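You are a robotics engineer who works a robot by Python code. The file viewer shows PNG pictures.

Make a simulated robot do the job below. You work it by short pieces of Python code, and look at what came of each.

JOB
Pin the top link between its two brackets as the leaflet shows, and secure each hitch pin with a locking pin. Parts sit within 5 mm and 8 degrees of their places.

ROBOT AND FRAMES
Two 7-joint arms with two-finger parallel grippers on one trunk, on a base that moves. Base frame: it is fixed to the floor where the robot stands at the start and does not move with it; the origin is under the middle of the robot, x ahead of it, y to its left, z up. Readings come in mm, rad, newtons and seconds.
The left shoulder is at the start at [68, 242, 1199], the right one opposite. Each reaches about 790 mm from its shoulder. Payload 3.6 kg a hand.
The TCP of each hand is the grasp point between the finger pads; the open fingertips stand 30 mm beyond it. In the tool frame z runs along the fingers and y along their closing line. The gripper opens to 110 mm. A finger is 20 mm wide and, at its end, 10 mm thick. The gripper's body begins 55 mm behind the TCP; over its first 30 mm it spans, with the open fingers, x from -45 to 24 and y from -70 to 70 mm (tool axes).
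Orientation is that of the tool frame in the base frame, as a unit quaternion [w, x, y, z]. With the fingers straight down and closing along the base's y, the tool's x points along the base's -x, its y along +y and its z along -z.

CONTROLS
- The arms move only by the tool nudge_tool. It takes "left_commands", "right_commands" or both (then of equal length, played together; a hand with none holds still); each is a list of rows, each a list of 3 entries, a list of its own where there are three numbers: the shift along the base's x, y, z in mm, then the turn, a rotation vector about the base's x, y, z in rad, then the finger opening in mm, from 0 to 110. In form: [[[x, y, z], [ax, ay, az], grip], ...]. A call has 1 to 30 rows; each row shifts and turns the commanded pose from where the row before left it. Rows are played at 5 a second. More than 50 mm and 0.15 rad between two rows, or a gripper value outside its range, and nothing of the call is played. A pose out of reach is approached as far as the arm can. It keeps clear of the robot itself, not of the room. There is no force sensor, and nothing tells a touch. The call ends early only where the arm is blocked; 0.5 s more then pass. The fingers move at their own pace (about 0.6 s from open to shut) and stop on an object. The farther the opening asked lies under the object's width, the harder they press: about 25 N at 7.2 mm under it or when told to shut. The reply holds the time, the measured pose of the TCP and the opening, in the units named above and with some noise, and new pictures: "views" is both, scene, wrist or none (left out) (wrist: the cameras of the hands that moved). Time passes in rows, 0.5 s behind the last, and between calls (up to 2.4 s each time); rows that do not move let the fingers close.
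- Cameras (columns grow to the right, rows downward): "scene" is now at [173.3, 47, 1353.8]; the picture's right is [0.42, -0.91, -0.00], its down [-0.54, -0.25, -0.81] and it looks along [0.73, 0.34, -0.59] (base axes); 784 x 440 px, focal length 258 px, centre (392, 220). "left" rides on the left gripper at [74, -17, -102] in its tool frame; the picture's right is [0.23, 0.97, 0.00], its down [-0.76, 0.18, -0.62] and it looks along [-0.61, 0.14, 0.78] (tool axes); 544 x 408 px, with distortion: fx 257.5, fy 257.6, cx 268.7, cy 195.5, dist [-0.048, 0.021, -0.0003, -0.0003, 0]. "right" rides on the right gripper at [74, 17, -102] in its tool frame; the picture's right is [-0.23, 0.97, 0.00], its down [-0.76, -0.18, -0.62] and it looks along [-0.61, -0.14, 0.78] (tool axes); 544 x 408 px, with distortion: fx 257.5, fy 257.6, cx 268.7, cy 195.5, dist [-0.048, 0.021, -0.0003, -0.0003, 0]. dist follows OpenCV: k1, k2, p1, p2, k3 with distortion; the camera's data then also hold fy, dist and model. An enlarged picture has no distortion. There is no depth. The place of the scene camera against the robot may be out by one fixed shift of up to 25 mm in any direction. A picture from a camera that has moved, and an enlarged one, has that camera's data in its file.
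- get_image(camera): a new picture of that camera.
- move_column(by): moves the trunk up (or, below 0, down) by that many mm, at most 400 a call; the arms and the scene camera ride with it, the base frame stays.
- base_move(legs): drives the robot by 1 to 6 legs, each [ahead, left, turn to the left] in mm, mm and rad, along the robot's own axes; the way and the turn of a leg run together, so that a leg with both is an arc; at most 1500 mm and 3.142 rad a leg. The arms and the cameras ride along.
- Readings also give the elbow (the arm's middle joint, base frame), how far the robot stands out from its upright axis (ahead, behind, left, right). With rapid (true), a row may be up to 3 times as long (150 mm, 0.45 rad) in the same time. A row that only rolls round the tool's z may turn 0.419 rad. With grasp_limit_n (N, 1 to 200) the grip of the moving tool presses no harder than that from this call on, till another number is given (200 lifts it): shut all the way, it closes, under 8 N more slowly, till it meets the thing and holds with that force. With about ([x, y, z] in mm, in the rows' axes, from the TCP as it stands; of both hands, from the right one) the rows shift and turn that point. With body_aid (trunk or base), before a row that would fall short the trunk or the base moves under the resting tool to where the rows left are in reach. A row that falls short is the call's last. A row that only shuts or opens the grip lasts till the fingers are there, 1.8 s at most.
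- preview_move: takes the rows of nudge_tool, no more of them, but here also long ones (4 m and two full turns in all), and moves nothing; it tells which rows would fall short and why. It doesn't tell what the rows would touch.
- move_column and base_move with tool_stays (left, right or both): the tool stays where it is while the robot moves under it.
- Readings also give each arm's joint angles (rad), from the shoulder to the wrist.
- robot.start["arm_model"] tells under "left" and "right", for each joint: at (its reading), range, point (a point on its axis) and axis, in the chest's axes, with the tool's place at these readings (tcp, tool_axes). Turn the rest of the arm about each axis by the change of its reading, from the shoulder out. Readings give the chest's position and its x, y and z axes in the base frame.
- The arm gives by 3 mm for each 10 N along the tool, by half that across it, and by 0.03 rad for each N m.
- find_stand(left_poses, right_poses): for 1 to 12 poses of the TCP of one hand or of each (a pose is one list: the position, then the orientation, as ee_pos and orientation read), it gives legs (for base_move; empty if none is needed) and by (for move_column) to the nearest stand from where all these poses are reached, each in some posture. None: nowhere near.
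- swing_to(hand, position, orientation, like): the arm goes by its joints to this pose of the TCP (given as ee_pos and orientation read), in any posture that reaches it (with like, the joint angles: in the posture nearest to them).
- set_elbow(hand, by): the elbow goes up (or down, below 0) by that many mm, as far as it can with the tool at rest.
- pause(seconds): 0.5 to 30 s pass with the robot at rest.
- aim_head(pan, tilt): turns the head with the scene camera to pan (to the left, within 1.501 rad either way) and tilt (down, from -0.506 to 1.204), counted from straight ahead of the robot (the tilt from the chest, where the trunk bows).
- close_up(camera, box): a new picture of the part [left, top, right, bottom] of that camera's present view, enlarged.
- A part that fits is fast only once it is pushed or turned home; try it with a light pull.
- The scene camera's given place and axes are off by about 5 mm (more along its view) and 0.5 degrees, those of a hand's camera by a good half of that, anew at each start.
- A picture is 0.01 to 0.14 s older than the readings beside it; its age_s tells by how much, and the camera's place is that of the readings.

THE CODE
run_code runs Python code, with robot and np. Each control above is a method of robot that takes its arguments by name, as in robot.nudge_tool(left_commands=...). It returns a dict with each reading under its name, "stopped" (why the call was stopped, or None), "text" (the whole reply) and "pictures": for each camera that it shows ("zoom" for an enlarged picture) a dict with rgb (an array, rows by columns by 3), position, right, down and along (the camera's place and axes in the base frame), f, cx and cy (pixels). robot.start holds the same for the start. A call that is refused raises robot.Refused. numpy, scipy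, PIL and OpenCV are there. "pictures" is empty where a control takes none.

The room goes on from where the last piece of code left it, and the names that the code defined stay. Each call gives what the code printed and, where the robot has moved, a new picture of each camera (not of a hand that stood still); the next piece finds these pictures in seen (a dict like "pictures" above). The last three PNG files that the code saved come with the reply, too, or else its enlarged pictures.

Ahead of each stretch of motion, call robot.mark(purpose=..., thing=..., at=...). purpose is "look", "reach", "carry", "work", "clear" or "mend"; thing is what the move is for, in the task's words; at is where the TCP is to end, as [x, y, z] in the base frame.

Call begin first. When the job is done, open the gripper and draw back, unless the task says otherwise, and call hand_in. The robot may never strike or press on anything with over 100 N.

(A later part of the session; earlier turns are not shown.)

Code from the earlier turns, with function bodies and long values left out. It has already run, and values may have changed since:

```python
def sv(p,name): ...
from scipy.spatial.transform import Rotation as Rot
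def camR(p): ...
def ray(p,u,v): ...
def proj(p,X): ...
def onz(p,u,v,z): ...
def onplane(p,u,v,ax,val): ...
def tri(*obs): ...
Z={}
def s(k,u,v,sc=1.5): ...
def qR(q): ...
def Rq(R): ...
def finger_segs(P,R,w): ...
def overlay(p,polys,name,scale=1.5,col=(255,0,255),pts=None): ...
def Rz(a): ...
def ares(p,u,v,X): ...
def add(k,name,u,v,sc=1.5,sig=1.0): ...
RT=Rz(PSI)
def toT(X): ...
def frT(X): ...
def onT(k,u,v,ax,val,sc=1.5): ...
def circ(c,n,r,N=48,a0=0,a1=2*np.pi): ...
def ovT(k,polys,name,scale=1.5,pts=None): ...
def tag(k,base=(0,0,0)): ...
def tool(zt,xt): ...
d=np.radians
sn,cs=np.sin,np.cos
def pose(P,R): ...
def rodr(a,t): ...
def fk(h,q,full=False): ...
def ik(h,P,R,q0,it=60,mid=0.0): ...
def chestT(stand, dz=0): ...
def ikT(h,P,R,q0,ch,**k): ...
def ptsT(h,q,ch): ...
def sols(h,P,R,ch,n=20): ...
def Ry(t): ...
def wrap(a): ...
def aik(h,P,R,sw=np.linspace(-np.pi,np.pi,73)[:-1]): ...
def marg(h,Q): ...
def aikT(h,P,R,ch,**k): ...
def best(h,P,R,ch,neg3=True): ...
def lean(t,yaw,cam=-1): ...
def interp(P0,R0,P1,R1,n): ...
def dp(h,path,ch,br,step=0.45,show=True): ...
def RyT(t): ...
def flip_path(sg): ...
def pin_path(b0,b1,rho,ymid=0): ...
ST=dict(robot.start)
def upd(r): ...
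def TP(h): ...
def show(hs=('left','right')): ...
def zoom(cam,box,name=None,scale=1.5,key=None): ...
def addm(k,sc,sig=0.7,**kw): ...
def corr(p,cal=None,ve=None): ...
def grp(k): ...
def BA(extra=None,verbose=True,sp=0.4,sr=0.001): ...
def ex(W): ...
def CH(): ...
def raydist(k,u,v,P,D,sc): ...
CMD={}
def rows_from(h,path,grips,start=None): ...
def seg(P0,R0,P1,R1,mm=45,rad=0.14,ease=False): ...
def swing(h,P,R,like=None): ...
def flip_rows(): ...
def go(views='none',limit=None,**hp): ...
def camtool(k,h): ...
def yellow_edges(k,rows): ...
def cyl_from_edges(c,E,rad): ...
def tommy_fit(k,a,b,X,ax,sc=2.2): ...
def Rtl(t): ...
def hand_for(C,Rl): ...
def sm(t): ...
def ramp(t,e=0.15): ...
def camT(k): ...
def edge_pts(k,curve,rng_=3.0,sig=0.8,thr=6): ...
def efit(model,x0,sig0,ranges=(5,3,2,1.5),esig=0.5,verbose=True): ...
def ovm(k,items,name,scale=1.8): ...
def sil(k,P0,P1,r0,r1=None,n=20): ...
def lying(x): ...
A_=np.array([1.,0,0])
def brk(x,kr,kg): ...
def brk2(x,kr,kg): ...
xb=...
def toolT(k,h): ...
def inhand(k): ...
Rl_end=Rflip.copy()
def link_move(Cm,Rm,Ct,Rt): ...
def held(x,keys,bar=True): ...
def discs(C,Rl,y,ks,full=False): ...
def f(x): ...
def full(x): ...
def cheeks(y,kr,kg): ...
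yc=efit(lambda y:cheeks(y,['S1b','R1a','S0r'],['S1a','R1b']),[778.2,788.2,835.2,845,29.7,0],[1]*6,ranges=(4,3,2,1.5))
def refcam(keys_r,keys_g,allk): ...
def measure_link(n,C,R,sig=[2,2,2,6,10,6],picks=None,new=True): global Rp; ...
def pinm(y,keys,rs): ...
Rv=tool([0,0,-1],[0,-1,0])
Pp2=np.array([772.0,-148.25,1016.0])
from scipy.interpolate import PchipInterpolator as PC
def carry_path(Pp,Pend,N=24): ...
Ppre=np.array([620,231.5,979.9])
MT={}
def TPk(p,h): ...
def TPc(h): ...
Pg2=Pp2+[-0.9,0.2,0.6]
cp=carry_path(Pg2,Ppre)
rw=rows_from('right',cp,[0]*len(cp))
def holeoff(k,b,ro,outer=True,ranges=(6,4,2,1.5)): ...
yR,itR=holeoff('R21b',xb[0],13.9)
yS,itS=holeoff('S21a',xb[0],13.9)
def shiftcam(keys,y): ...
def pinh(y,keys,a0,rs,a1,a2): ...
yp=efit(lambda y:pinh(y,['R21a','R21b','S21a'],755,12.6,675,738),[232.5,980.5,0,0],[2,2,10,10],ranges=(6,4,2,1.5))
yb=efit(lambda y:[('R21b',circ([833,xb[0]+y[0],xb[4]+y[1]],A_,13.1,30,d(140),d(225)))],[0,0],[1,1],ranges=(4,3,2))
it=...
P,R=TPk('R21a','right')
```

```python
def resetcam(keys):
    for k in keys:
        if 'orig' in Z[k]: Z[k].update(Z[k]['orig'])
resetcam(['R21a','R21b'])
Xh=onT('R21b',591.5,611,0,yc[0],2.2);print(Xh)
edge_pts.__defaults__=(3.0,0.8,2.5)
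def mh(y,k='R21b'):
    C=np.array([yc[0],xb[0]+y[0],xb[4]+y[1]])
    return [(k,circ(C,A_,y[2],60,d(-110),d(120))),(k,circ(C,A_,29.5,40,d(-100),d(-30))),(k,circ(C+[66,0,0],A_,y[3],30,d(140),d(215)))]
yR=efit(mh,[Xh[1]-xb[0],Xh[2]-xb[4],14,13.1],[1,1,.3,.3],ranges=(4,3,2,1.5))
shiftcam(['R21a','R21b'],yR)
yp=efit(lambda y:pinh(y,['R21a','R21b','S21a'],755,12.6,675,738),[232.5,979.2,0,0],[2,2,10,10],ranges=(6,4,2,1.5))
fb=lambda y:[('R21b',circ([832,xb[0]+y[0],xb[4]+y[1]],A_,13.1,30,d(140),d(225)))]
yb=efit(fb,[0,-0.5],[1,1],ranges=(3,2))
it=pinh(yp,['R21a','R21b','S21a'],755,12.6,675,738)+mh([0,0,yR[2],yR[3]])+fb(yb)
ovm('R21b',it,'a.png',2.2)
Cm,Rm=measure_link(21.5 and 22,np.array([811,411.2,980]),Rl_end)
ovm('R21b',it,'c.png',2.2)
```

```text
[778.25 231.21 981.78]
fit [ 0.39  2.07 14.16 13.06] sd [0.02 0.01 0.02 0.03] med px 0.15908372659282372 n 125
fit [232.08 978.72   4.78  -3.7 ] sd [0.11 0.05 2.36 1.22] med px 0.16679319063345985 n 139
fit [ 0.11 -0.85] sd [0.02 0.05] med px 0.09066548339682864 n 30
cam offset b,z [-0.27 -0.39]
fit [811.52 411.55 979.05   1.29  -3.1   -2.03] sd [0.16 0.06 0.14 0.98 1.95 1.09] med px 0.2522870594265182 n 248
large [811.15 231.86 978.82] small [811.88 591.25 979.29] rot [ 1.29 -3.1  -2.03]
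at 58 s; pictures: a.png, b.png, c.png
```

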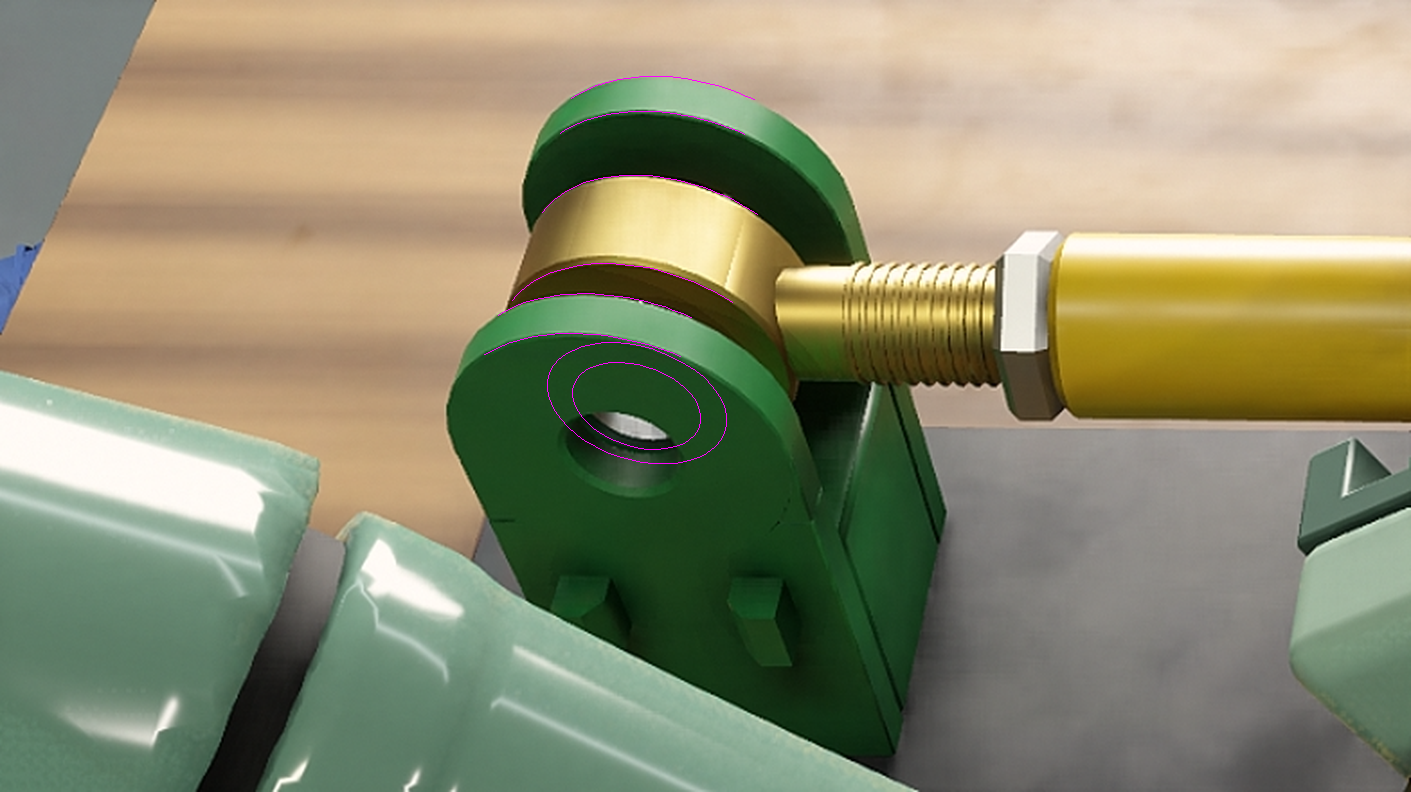

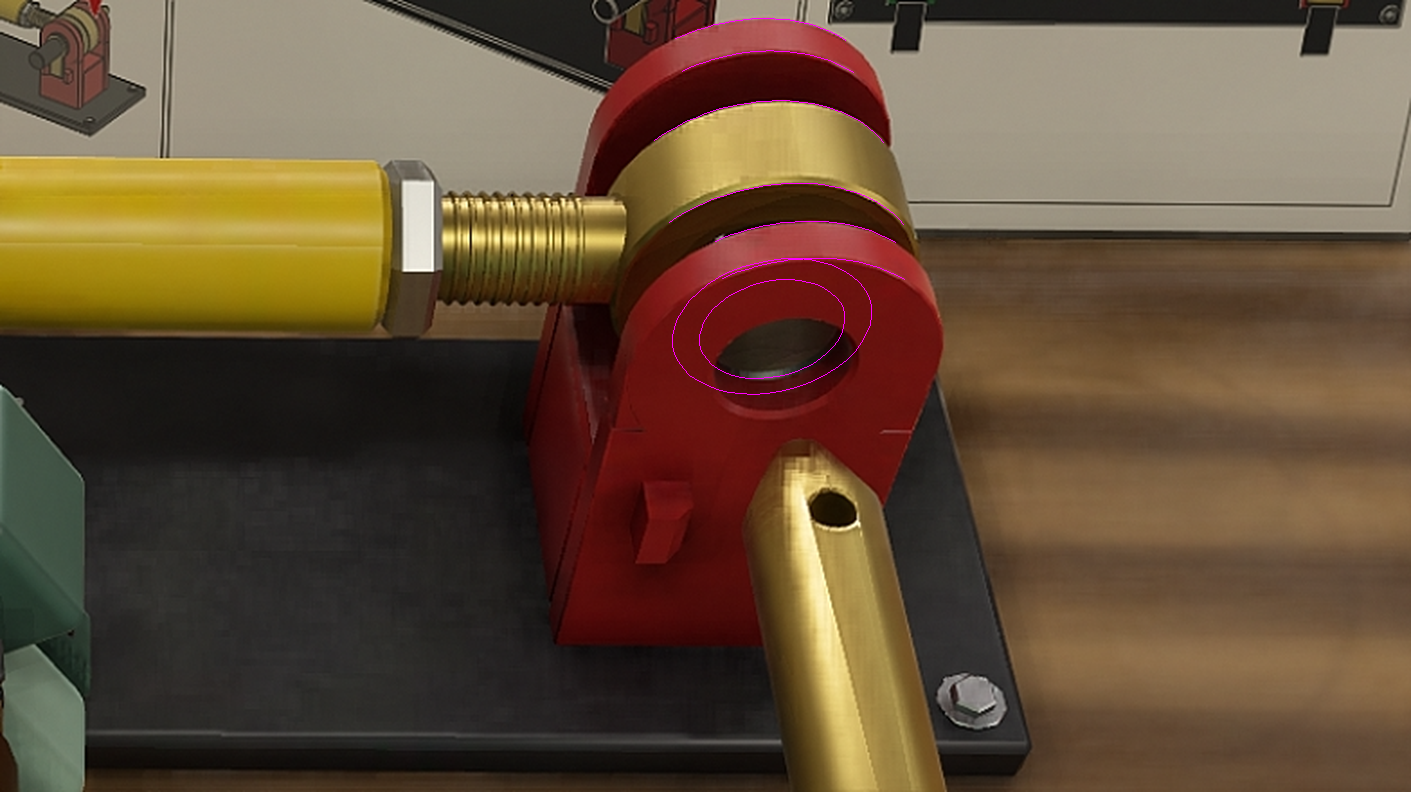

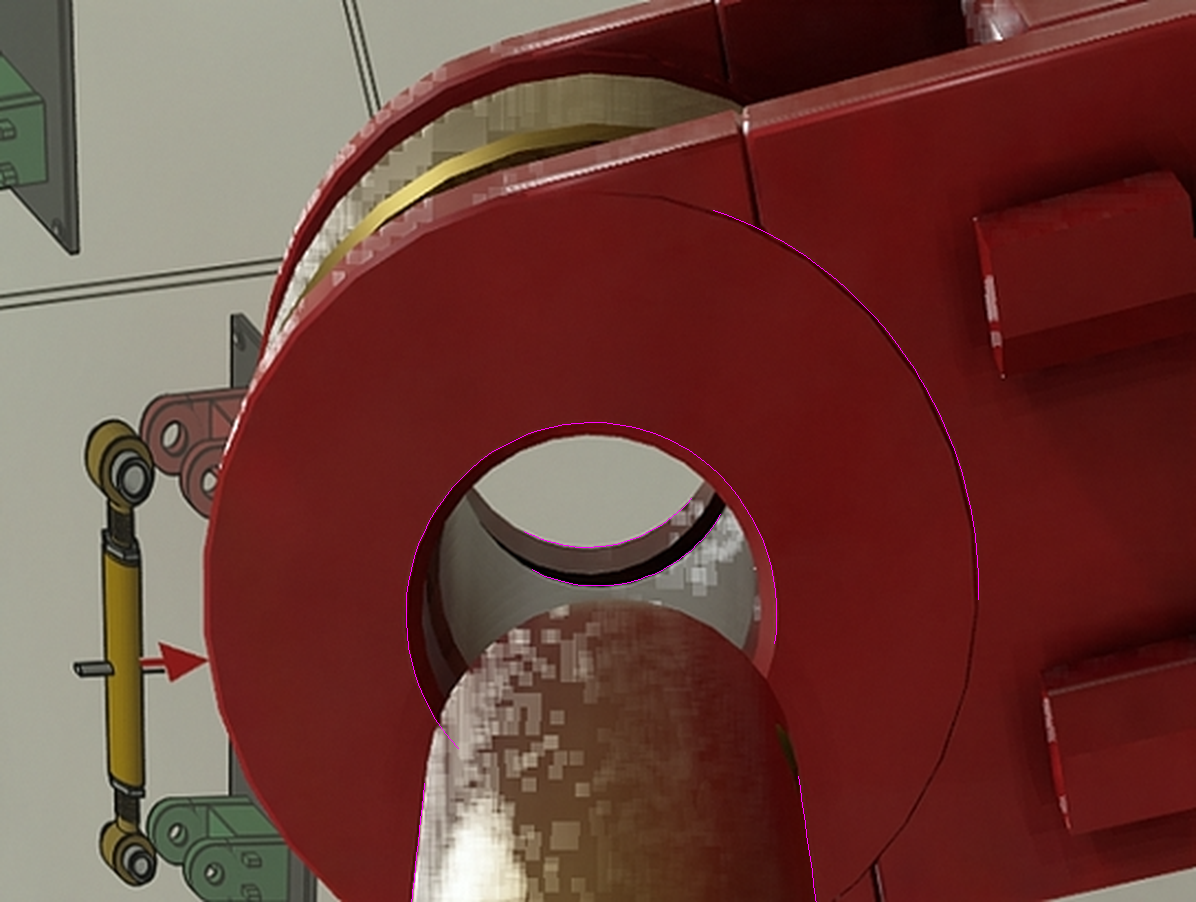

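```python
def pin_fix(yp,a0,b,z=None):
    P0,R0=CMD['right'];dR=Rot.from_rotvec([0,yp[3]/1000,-yp[2]/1000]).as_matrix();C=np.array([a0,yp[0],yp[1]])
    return np.array([a0,b,xb[4] if z is None else z])+dR@(P0-C),dR@R0
P1,R1=pin_fix(yp,755,xb[0]);print(P1-CMD['right'][0])
PL,RL=CMD['left'];PL=PL+[0,0,0.8]
robot.mark(purpose='work',thing='thick hitch pin',at=frT([741,231.5,981]).tolist())
steps=(4,13,22,31,40,48,54)
r=go(right=([(P1+[s_,0,0],R1) for s_ in steps],0),left=([(PL,RL)]*len(steps),0));show();print(TPc('right')[0],TPc('left')[0])
zoom('right',[200,50,360,200],'a.png',2.2,key='R23a');zoom('scene',[420,150,540,260],'b.png',1.8,key='S23a');
```

```text
[-0.    0.1   0.65]
right err [ 2.17  0.67 -0.45] rot mrad [-0.45 -0.27  1.8 ]
left err [ 0.84 -0.1  -1.46] rot mrad [-1.37  4.79 -1.68]
t 59.9 base [246.2  391.69] 0.15 chest [ 276.13  391.66 1280.6 ] tilt [0.0764, 0.0177, 0.9969]
left [801.87 412.29 978.9 ] x [0.012, 0.851, -0.525] z [1.0, -0.019, -0.008] grip 50.7 q [ 1.34  0.08 -2.21  1.46  0.31 -1.9   1.83] elbow [ 583.61  636.01 1164.9 ]
right [676.16 232.27 980.1 ] x [-0.003, -1.0, 0.0] z [1.0, -0.003, 0.004] grip 23.2 q [ 0.92  0.7  -1.91  2.04 -0.24 -2.    1.02] elbow [ 479.55  -31.43 1103.8 ]
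[674.05 233.17 979.93] [801.11 411.72 980.87]
at 60 s; pictures: scene, right, a.png, b.png
```

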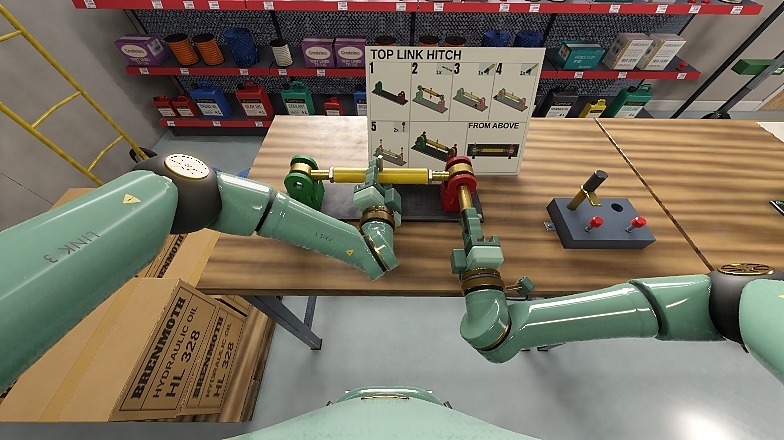

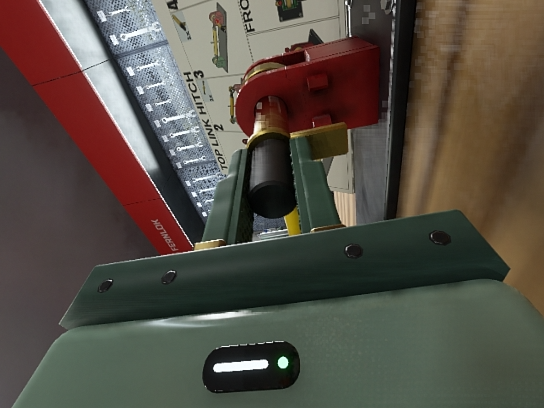

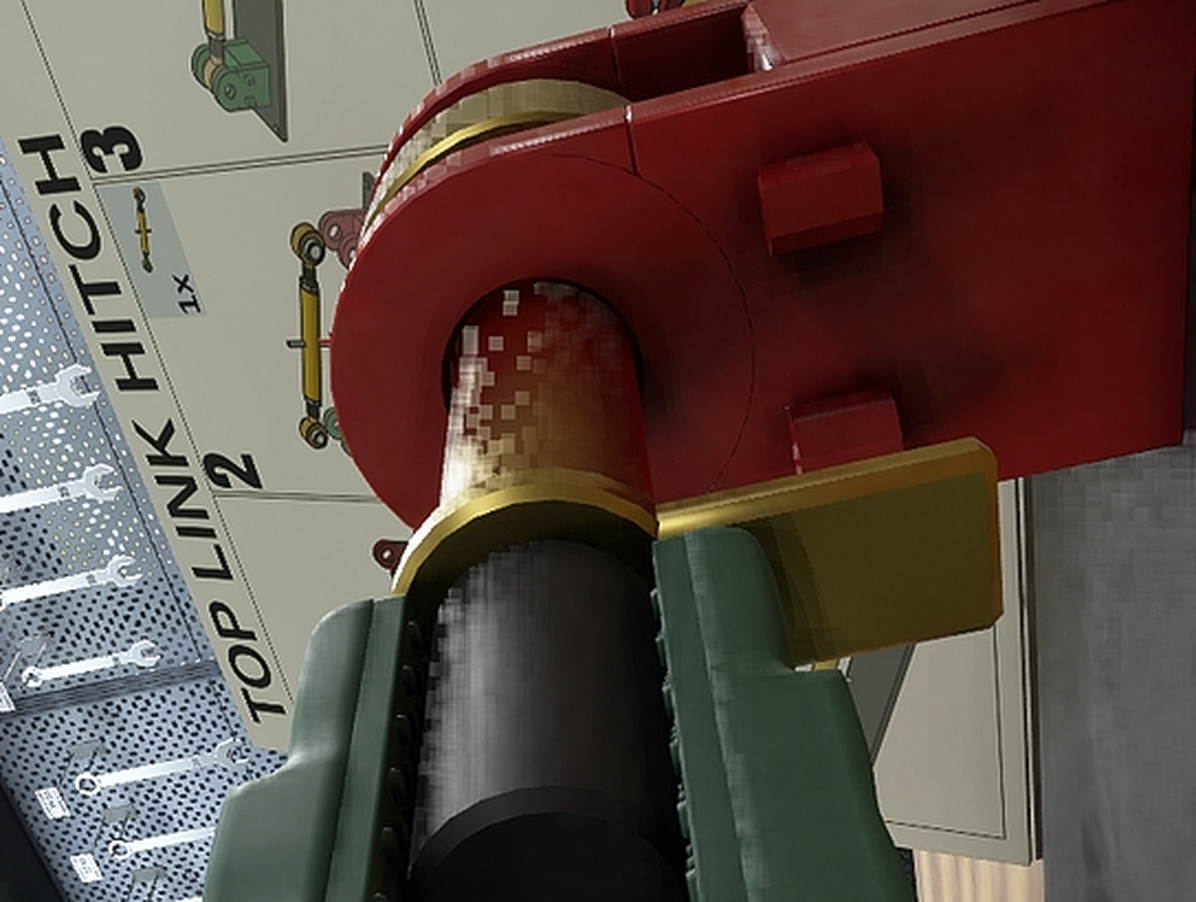

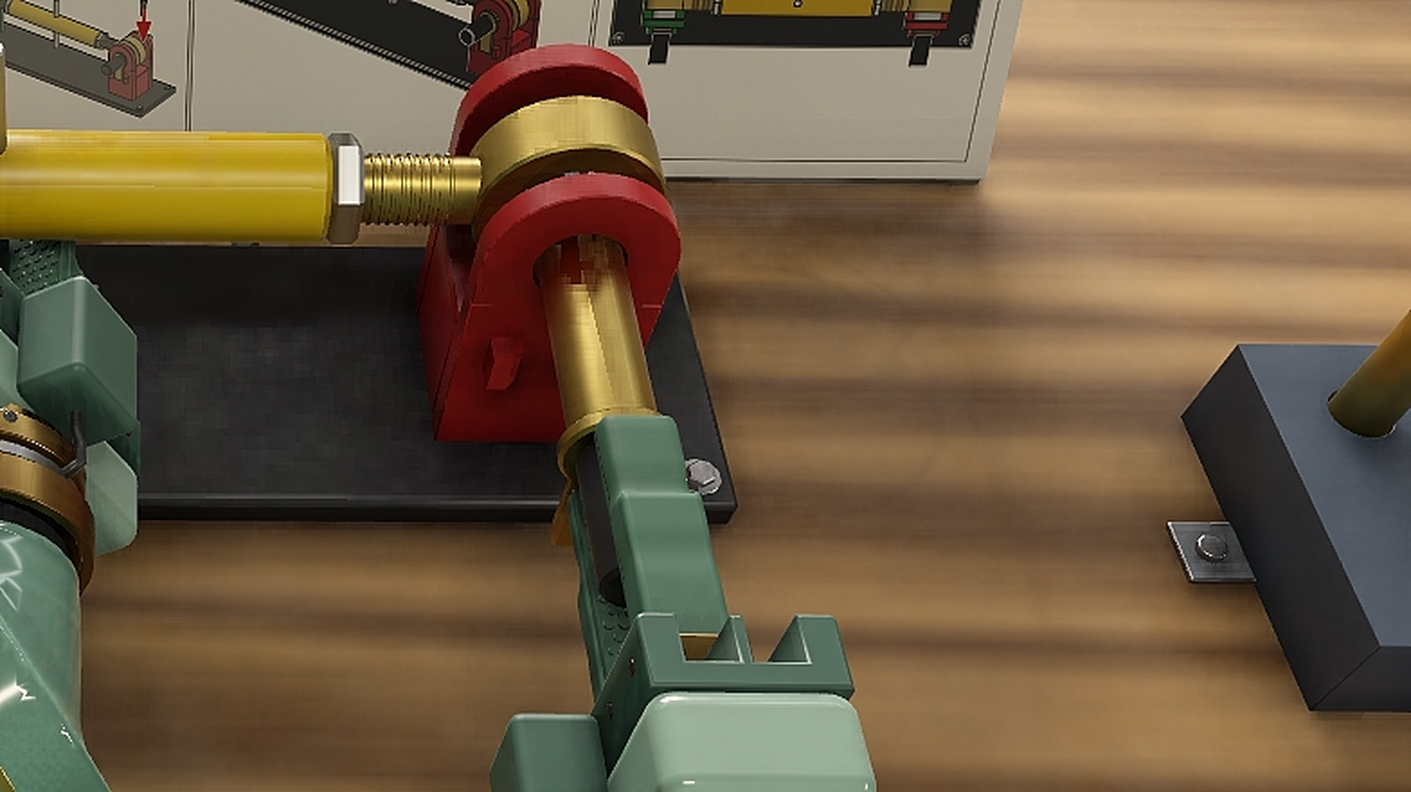

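```python
P1,R1=CMD['right']
r=go(right=([(P1+[s_,0,0],R1) for s_ in (6,15,24,33,42,50,55)],0));show();print(TPc('right')[0],TPc('left')[0])
zoom('right',[200,50,380,200],'a.png',2.2,key='R24a');zoom('scene',[420,145,520,235],'b.png',1.8,key='S24a');
```

```text
right err [ 1.1   0.62 -0.85] rot mrad [ 1.54 -0.5  -0.18]
t 61.6 base [246.2  391.69] 0.15 chest [ 277.37  391.68 1279.6 ] tilt [0.0772, 0.0178, 0.9969]
left [801.99 412.37 978.9 ] x [0.012, 0.851, -0.525] z [1.0, -0.019, -0.008] grip 50.7 q [ 1.34  0.08 -2.21  1.47  0.31 -1.91  1.83] elbow [ 587.11  639.21 1168.  ]
right [730.09 232.22 979.7 ] x [-0.005, -1.0, -0.002] z [1.0, -0.005, 0.004] grip 23.2 q [ 1.03  0.67 -1.91  1.92 -0.2  -1.86  1.02] elbow [ 505.94  -20.91 1119.1 ]
[729.38 231.96 980.9 ] [801.23 411.71 980.84]
at 62 s; pictures: scene, right, a.png, b.png
```

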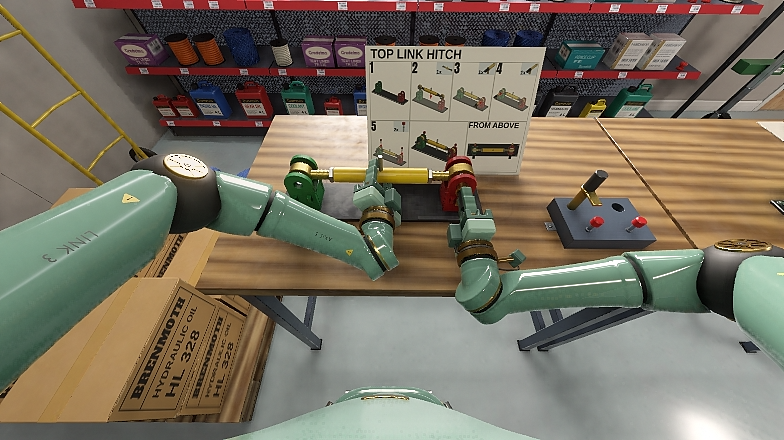

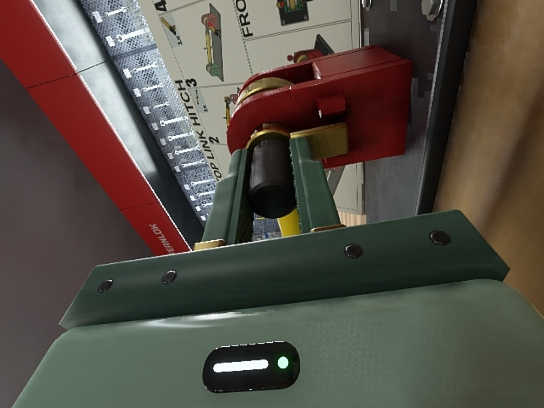

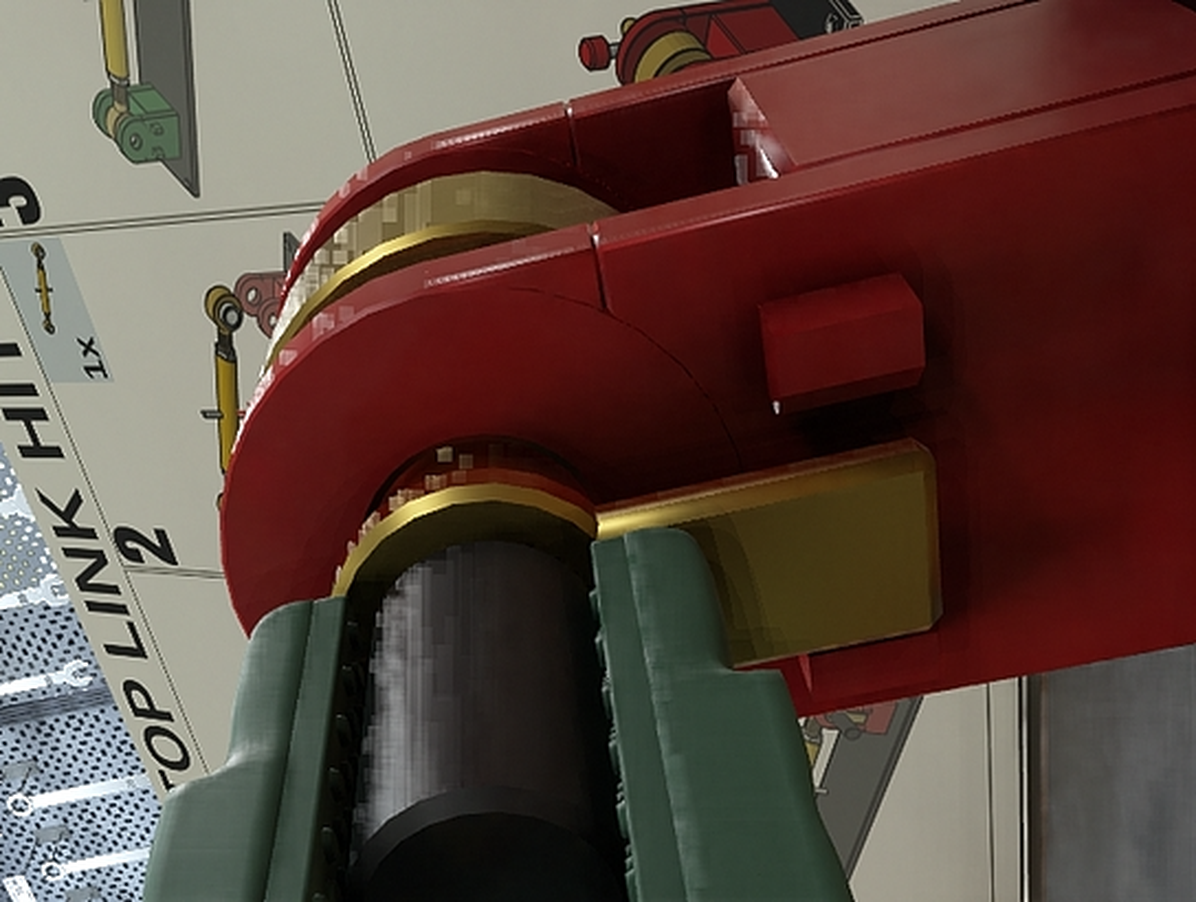

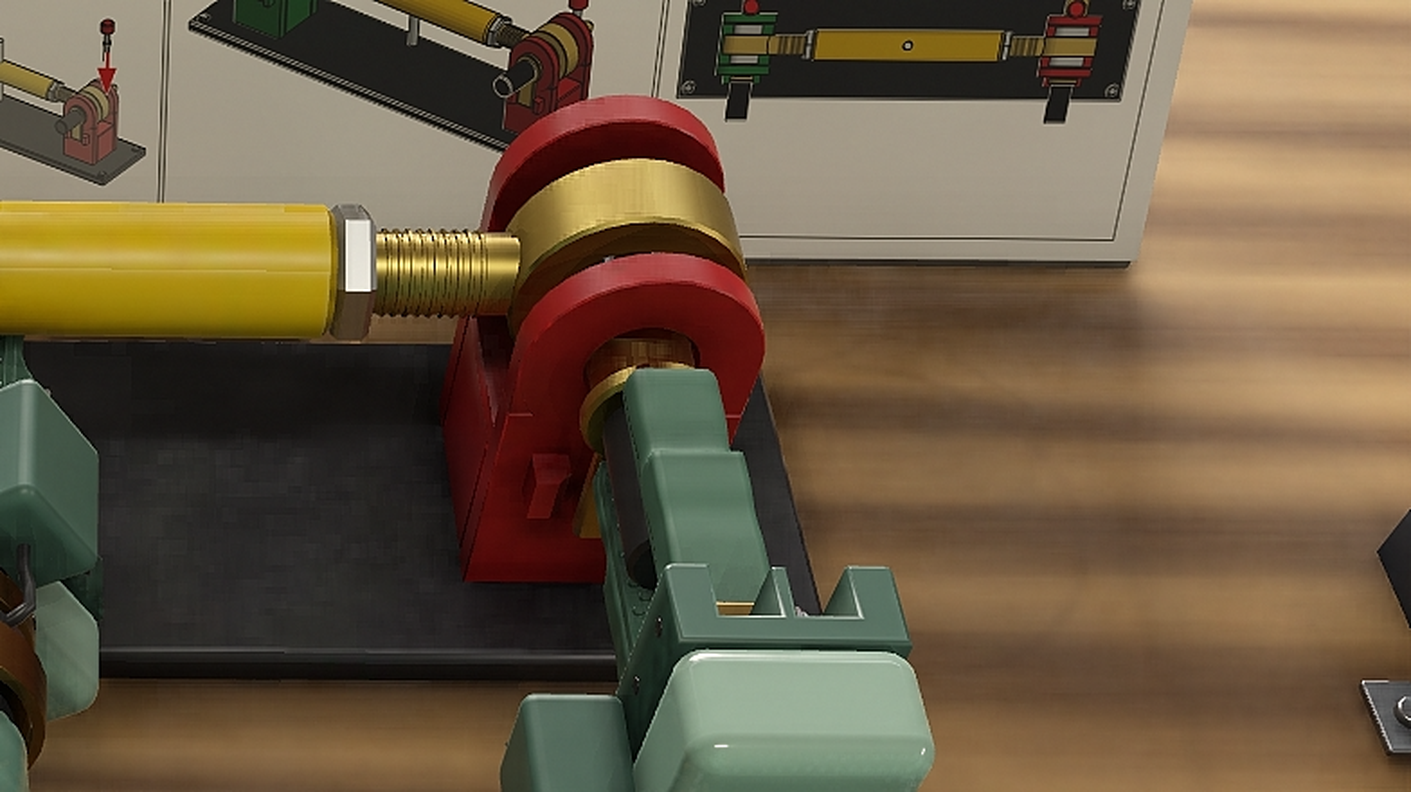

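```python
P1,R1=CMD['right']
r=go(right=([(P1+[s_,0,0],R1) for s_ in (4,8,11,13,14.5)],0));show();print(CMD['right'][0],TPc('right')[0],TPc('left')[0])
zoom('right',[200,50,380,200],'a.png',2.2,key='R25a');zoom('scene',[420,145,520,235],'b.png',1.8,key='S25a');
```

```text
right err [-2.94  1.52  0.35] rot mrad [-2.21  1.94  1.8 ]
t 62.7 base [246.17 391.59] 0.15 chest [ 275.48  391.5  1280.  ] tilt [0.076, 0.0174, 0.997]
left [799.34 412.46 979.8 ] x [0.014, 0.852, -0.523] z [1.0, -0.02, -0.006] grip 50.7 q [ 1.34  0.08 -2.21  1.47  0.31 -1.91  1.83] elbow [ 585.09  635.77 1165.2 ]
right [740.55 233.13 980.9 ] x [-0.003, -1.0, 0.002] z [1.0, -0.003, 0.002] grip 23.2 q [ 1.06  0.65 -1.93  1.88 -0.19 -1.83  1.03] elbow [ 511.02  -16.63 1123.8 ]
[743.5  231.6  980.55] [741.4  231.8  979.86] [800.19 412.38 981.62]
at 63 s; pictures: scene, right, a.png, b.png
```

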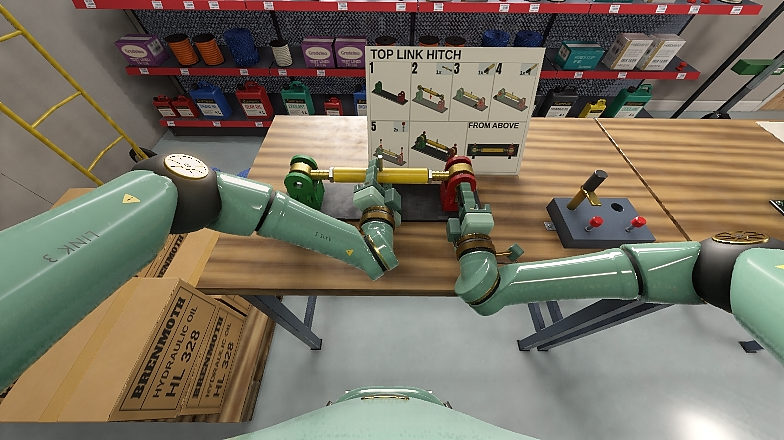

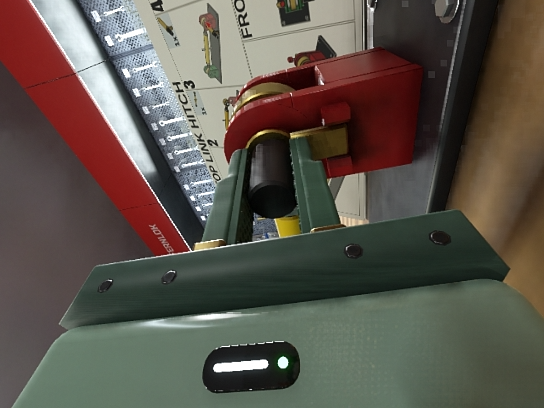

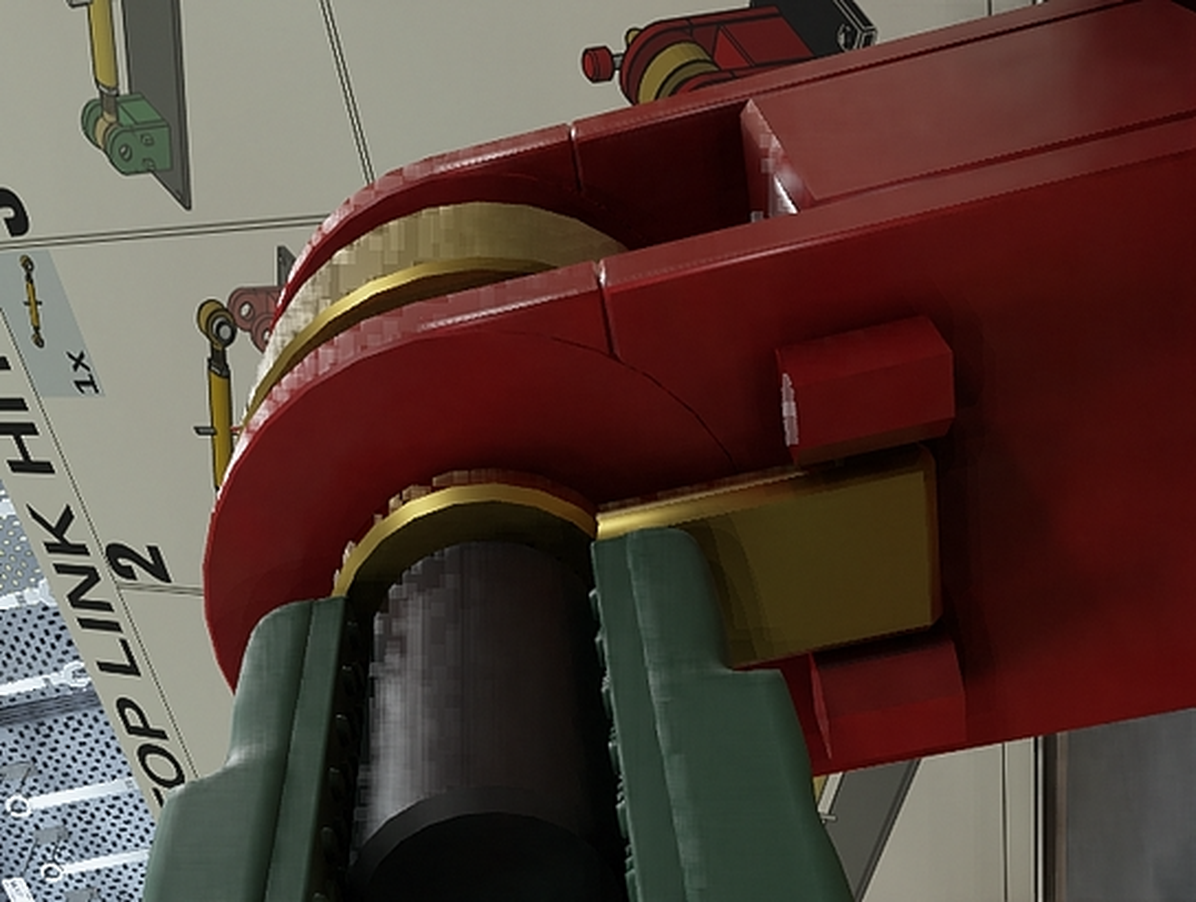

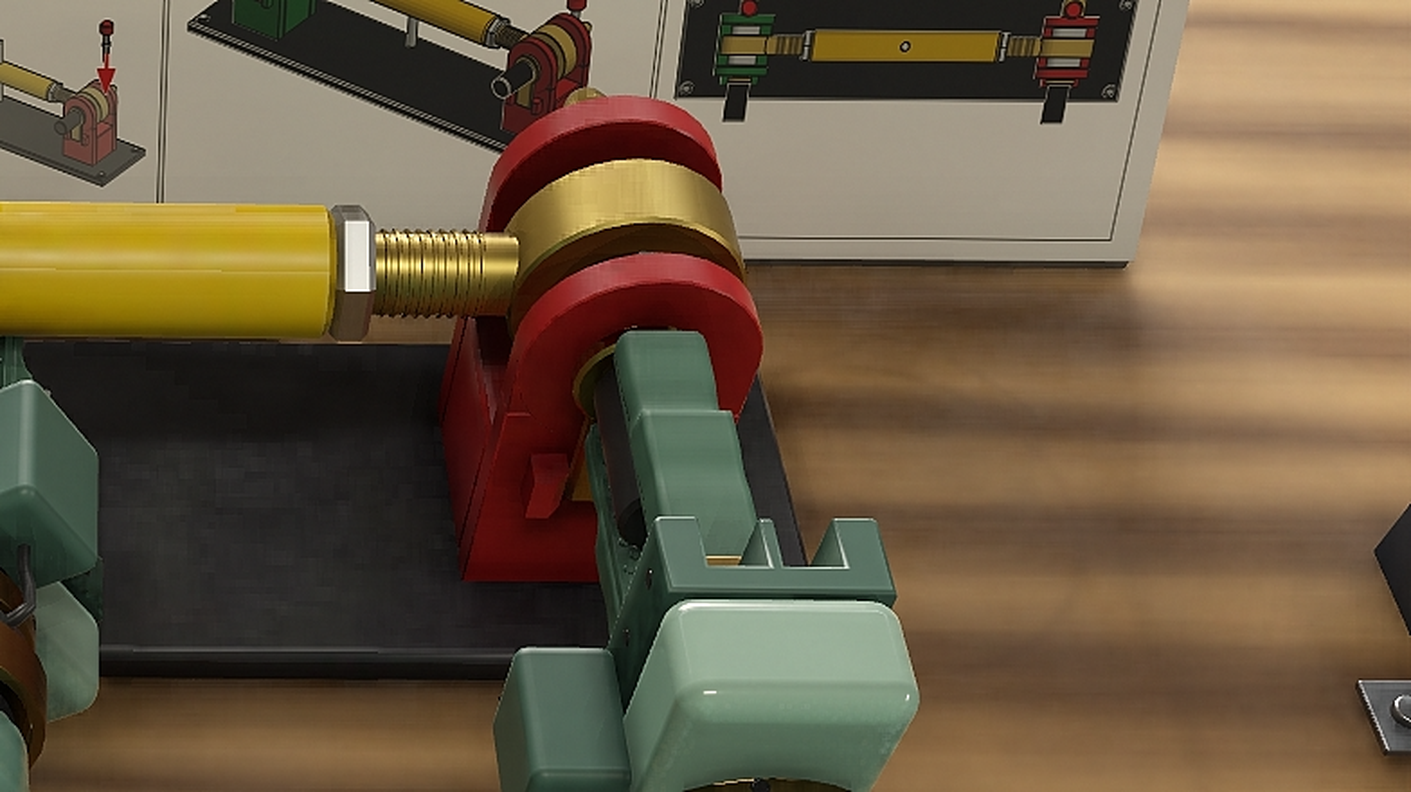

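```python
print('green block top',onT('S13g',965,592,0,835.1,1.8),onT('S13g',880,591,0,835.1,1.8),'red',onT('S13r',500,562,0,835.1,1.8))
Pp1=np.array([771.9,-38.1,1016.6])
P0,R0=CMD['right']
# right: back off, then over to the thin pin
K=np.array([P0,P0+[-35,0,0],P0+[-62,-6,4],[672,150,1030],[715,30,1085],[765,-32,1082],Pp1+[0,0,50]]);tt=[0,.1,.2,.42,.7,.9,1];f=PC(tt,K);N=20
rp=[(f(i/N),Rot.from_rotvec(Rot.from_matrix(Rv@R0.T).as_rotvec()*ramp((i/N-0.2)/0.72,0.12)).as_matrix()@R0) for i in range(1,N+1)]+[(Pp1+[0,0,z_],Rv) for z_ in(32,15,4,0)]
for P,R in rp: print(P,'tips',P+30*R[:,2]+32*R[:,1],P+30*R[:,2]-32*R[:,1],'cam',P+R@[74,17,-102])
rw=rows_from('right',rp,[44]*len(rp));print(max(np.linalg.norm(x[0]) for x in rw),max(np.linalg.norm(x[1]) for x in rw))
print(robot.preview_move(right_commands=rw)['text'])
```

```text
green block top [835.1  562.81 943.21] [835.1  579.74 943.29] red [835.1  259.46 939.68]
[724.93 231.6  980.55] tips [755.05 231.46 948.66] [ 754.81  231.46 1012.66] cam [622.64 158.09 963.17]
[708.5  231.6  980.55] tips [738.61 231.46 948.66] [ 738.38  231.46 1012.66] cam [606.21 158.09 963.17]
[692.21 229.78 981.77] tips [722.33 229.63 949.89] [ 722.09  229.63 1013.89] cam [589.92 156.27 964.4 ]
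[681.5  225.6  984.55] tips [711.61 225.46 952.66] [ 711.38  225.46 1016.66] cam [579.21 152.09 967.17]
[677.8  216.19 990.6 ] tips [706.76 216.06 957.65] [ 708.82  216.05 1021.61] cam [574.96 142.67 976.9 ]
[ 674.96  199.56 1001.02] tips [700.29 199.44 965.22] [ 709.06  199.42 1028.61] cam [571.27 126.02 998.18]
[ 673.03  179.02 1013.5 ] tips [693.73 178.92 974.83] [ 710.29  178.88 1036.65] cam [ 569.8   105.45 1023.51]
[ 672.09  157.88 1025.71] tips [687.83 157.8  984.77] [ 711.92  157.75 1044.06] cam [ 570.92   84.27 1048.41]
[ 672.82  138.1  1036.58] tips [683.37 138.03 994.  ] [ 714.63  137.98 1049.85] cam [ 575.27   64.45 1071.62]
[ 677.38  116.53 1049.13] tips [ 682.57  116.47 1005.58] [ 720.51  116.41 1057.12] cam [ 584.94   42.84 1095.97]
[ 684.97   93.78 1062.08] tips [ 684.72   93.74 1018.22] [ 728.75   93.67 1064.66] cam [ 599.06   20.05 1119.99]
[ 694.49   71.   1073.59] tips [ 688.82   70.97 1030.1 ] [ 738.26   70.91 1070.73] cam [ 616.45   -2.77 1141.68]
[ 704.87   49.36 1081.84] tips [ 693.85   49.34 1039.39] [ 747.95   49.28 1073.58] cam [ 635.89  -24.46 1159.05]
[ 715.   30. 1085.] tips [ 698.8    29.99 1044.24] [ 756.72   29.94 1071.46] cam [ 656.14  -43.86 1170.14]
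[ 727.28   11.17 1084.81] tips [ 706.15   11.17 1046.37] [ 767.     11.13 1066.21] cam [ 679.44  -62.73 1176.57]
[ 742.28   -7.54 1084.25] tips [ 716.55   -7.54 1048.73] [ 779.39   -7.57 1060.87] cam [ 706.2   -81.49 1181.21]
[ 756.13  -22.99 1083.31] tips [ 726.33  -22.99 1051.14] [ 790.17  -23.   1055.64] cam [ 731.98  -96.97 1183.88]
[ 765.  -32. 1082.] tips [ 733.17  -32.   1051.82] [ 797.17  -32.   1052.18] cam [ 747.41 -106.   1183.9 ]
[ 769.61  -36.24 1076.43] tips [ 737.61  -36.24 1046.43] [ 801.61  -36.24 1046.43] cam [ 752.61 -110.24 1178.43]
[ 771.9  -38.1 1066.6] tips [ 739.9  -38.1 1036.6] [ 803.9  -38.1 1036.6] cam [ 754.9 -112.1 1168.6]
[ 771.9  -38.1 1048.6] tips [ 739.9  -38.1 1018.6] [ 803.9  -38.1 1018.6] cam [ 754.9 -112.1 1150.6]
[ 771.9  -38.1 1031.6] tips [ 739.9  -38.1 1001.6] [ 803.9  -38.1 1001.6] cam [ 754.9 -112.1 1133.6]
[ 771.9  -38.1 1020.6] tips [739.9 -38.1 990.6] [803.9 -38.1 990.6] cam [ 754.9 -112.1 1122.6]
[ 771.9  -38.1 1016.6] tips [739.9 -38.1 986.6] [803.9 -38.1 986.6] cam [ 754.9 -112.1 1118.6]
27.255982777481485 0.12425078652681933
every row is in reach
at 63 s; pictures: scene
```

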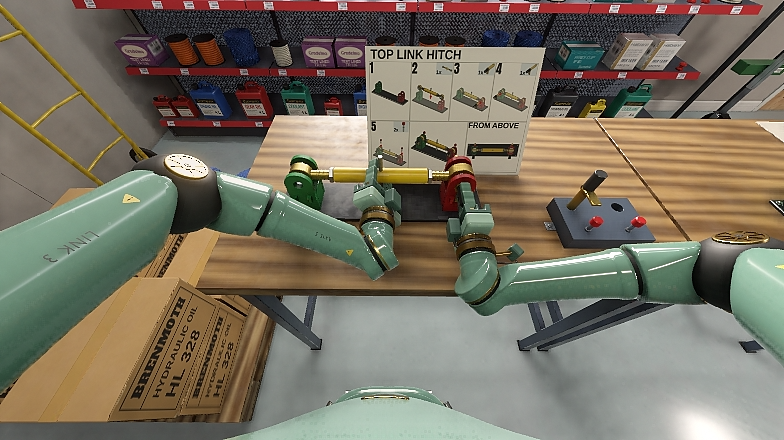

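```python
PL,RL=CMD['left'];piv=np.array([811,231.5,979.9])
def about(P,R,piv,rv): dR=Rot.from_rotvec(rv).as_matrix();return piv+dR@(P-piv),dR@R
Pd,Rd=about(PL,RL,piv,[-0.028,0,0])
Rtop=tool([sn(d(15)),0,-cs(d(15))],[0,1,0])
lp=[about(PL,RL,piv,[-0.028*t,0,0]) for t in(0.3,0.7,1,1)]+[(Pd,Rd)]*4;lg=[0]*4+[68]*4
K=np.array([Pd,Pd+[-25,0,0],Pd+[-55,0,3],[738,405,1025],[758,395,1078],[785,388,1092]]);f=PC([0,.12,.26,.5,.78,1],K);N=16
rv=Rot.from_matrix(Rtop@Rd.T).as_rotvec()
lp+=[(f(i/N),Rot.from_rotvec(rv*ramp((i/N-0.22)/0.78,0.12)).as_matrix()@Rd) for i in range(1,N+1)];lg+=[68]*N
for P,R in lp[8:]: print(P,'tips',P+30*R[:,2]+39*R[:,1],P+30*R[:,2]-39*R[:,1])
rwl=rows_from('left',lp,lg);print(max(np.linalg.norm(x[1]) for x in rwl),len(lp),len(rp))
print(robot.preview_move(left_commands=rwl,right_commands=rows_from('right',rp,[44]*len(rp)))['text'])
```

```text
[788.09 412.34 975.29] tips [ 818.56  433.16 1007.84] [817.62 390.45 942.58]
[774.95 412.34 975.3 ] tips [ 805.41  433.16 1007.85] [804.47 390.45 942.59]
[759.05 412.34 976.1 ] tips [ 789.52  433.16 1008.66] [788.58 390.45 943.39]
[746.86 412.34 977.94] tips [ 777.67  432.96 1010.29] [776.04 390.49 944.89]
[743.06 411.73 983.45] tips [ 776.66  430.72 1013.98] [769.19 390.32 947.67]
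[740.34 409.84 995.8 ] tips [ 777.85  426.32 1023.05] [761.43 389.37 956.35]
[ 738.61  407.36 1011.02] tips [ 779.54  421.36 1034.45] [754.33 388.16 968.53]
[ 738.  405. 1025.] tips [ 781.81  416.62 1044.15] [748.09 387.38 980.18]
[ 739.56  402.85 1037.97] tips [ 785.65  412.21 1052.43] [743.84 387.09 991.56]
[ 743.58  400.58 1051.73] tips [ 791.32  407.83 1061.16] [ 741.98  386.92 1004.48]
[ 749.11  398.27 1064.52] tips [ 797.84  403.61 1068.7 ] [ 741.66  386.94 1017.23]
[ 755.18  396.03 1074.62] tips [ 804.23  399.67 1073.38] [ 741.99  387.19 1028.05]
[ 761.15  393.92 1081.  ] tips [ 809.84  396.12 1074.26] [ 742.44  387.71 1035.91]
[ 768.17  391.88 1086.25] tips [ 815.82  392.92 1074.04] [ 744.24  388.41 1043.4 ]
[ 776.21  389.91 1090.17] tips [ 822.33  390.14 1073.04] [ 747.83  388.98 1049.99]
[ 785.  388. 1092.] tips [ 830.44  388.   1073.12] [ 755.09  388.   1052.93]
0.12811583958975906 24 24
every row is in reach
at 63 s; pictures: scene
```

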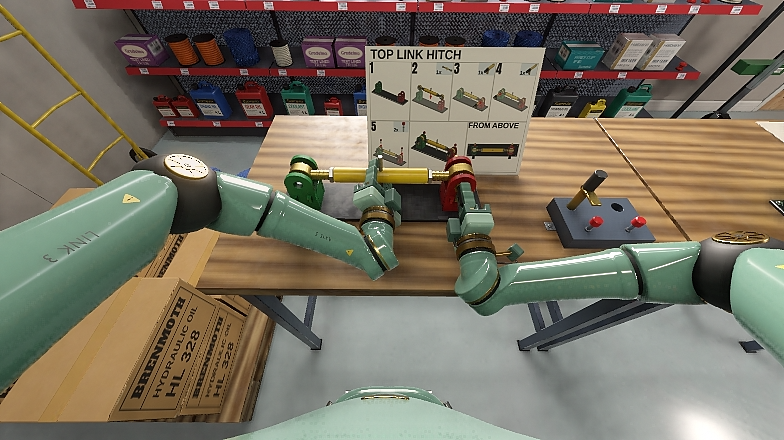

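```python
robot.mark(purpose='clear',thing='thick hitch pin',at=frT(rp[3][0]).tolist())
P0,R0=CMD['right'];go(right=([(P0-[2.5,0,0],R0)]*2,[0,44]))
robot.mark(purpose='reach',thing='thin hitch pin',at=frT(Pp1).tolist())
r=go(right=(rp,44),left=(lp,lg));show();print(TPc('right')[0],TPc('left')[0])
zoom('right',[170,40,370,240],'a.png',2.2,key='R26a');zoom('scene',[262,130,500,235],'b.png',1.8,key='S26a');zoom('scene',[420,145,520,235],'c.png',1.8,key='S26r');
```

```text
right err [0.96 0.48 0.05] rot mrad [-2.21  1.94  1.8 ]
right err [-0.28 -0.51  1.  ] rot mrad [ 1.25 -1.56 -5.21]
left err [-0.33  0.51  0.6 ] rot mrad [-3.3   2.52 -0.95]
t 69.3 base [246.2  391.69] 0.15 chest [ 276.15  392.17 1278.9 ] tilt [0.0762, 0.0176, 0.9969]
left [ 784.67  388.51 1092.6 ] x [0.001, 1.0, -0.003] z [0.256, -0.003, -0.967] grip 67.7 q [ 1.82  0.11 -1.83  1.35  1.99 -1.53  0.13] elbow [ 604.94  640.08 1322.7 ]
right [ 771.62  -38.61 1017.6 ] x [-0.005, -1.0, -0.001] z [0.002, 0.001, -1.0] grip 44.2 q [ 1.66  0.98 -1.83  1.27  2.12 -1.59 -0.8 ] elbow [ 496.05  -91.06 1270.7 ]
[ 773.33  -37.48 1017.28] [ 784.84  387.44 1092.89]
at 69 s; pictures: scene, right, left, a.png, b.png, c.png
```

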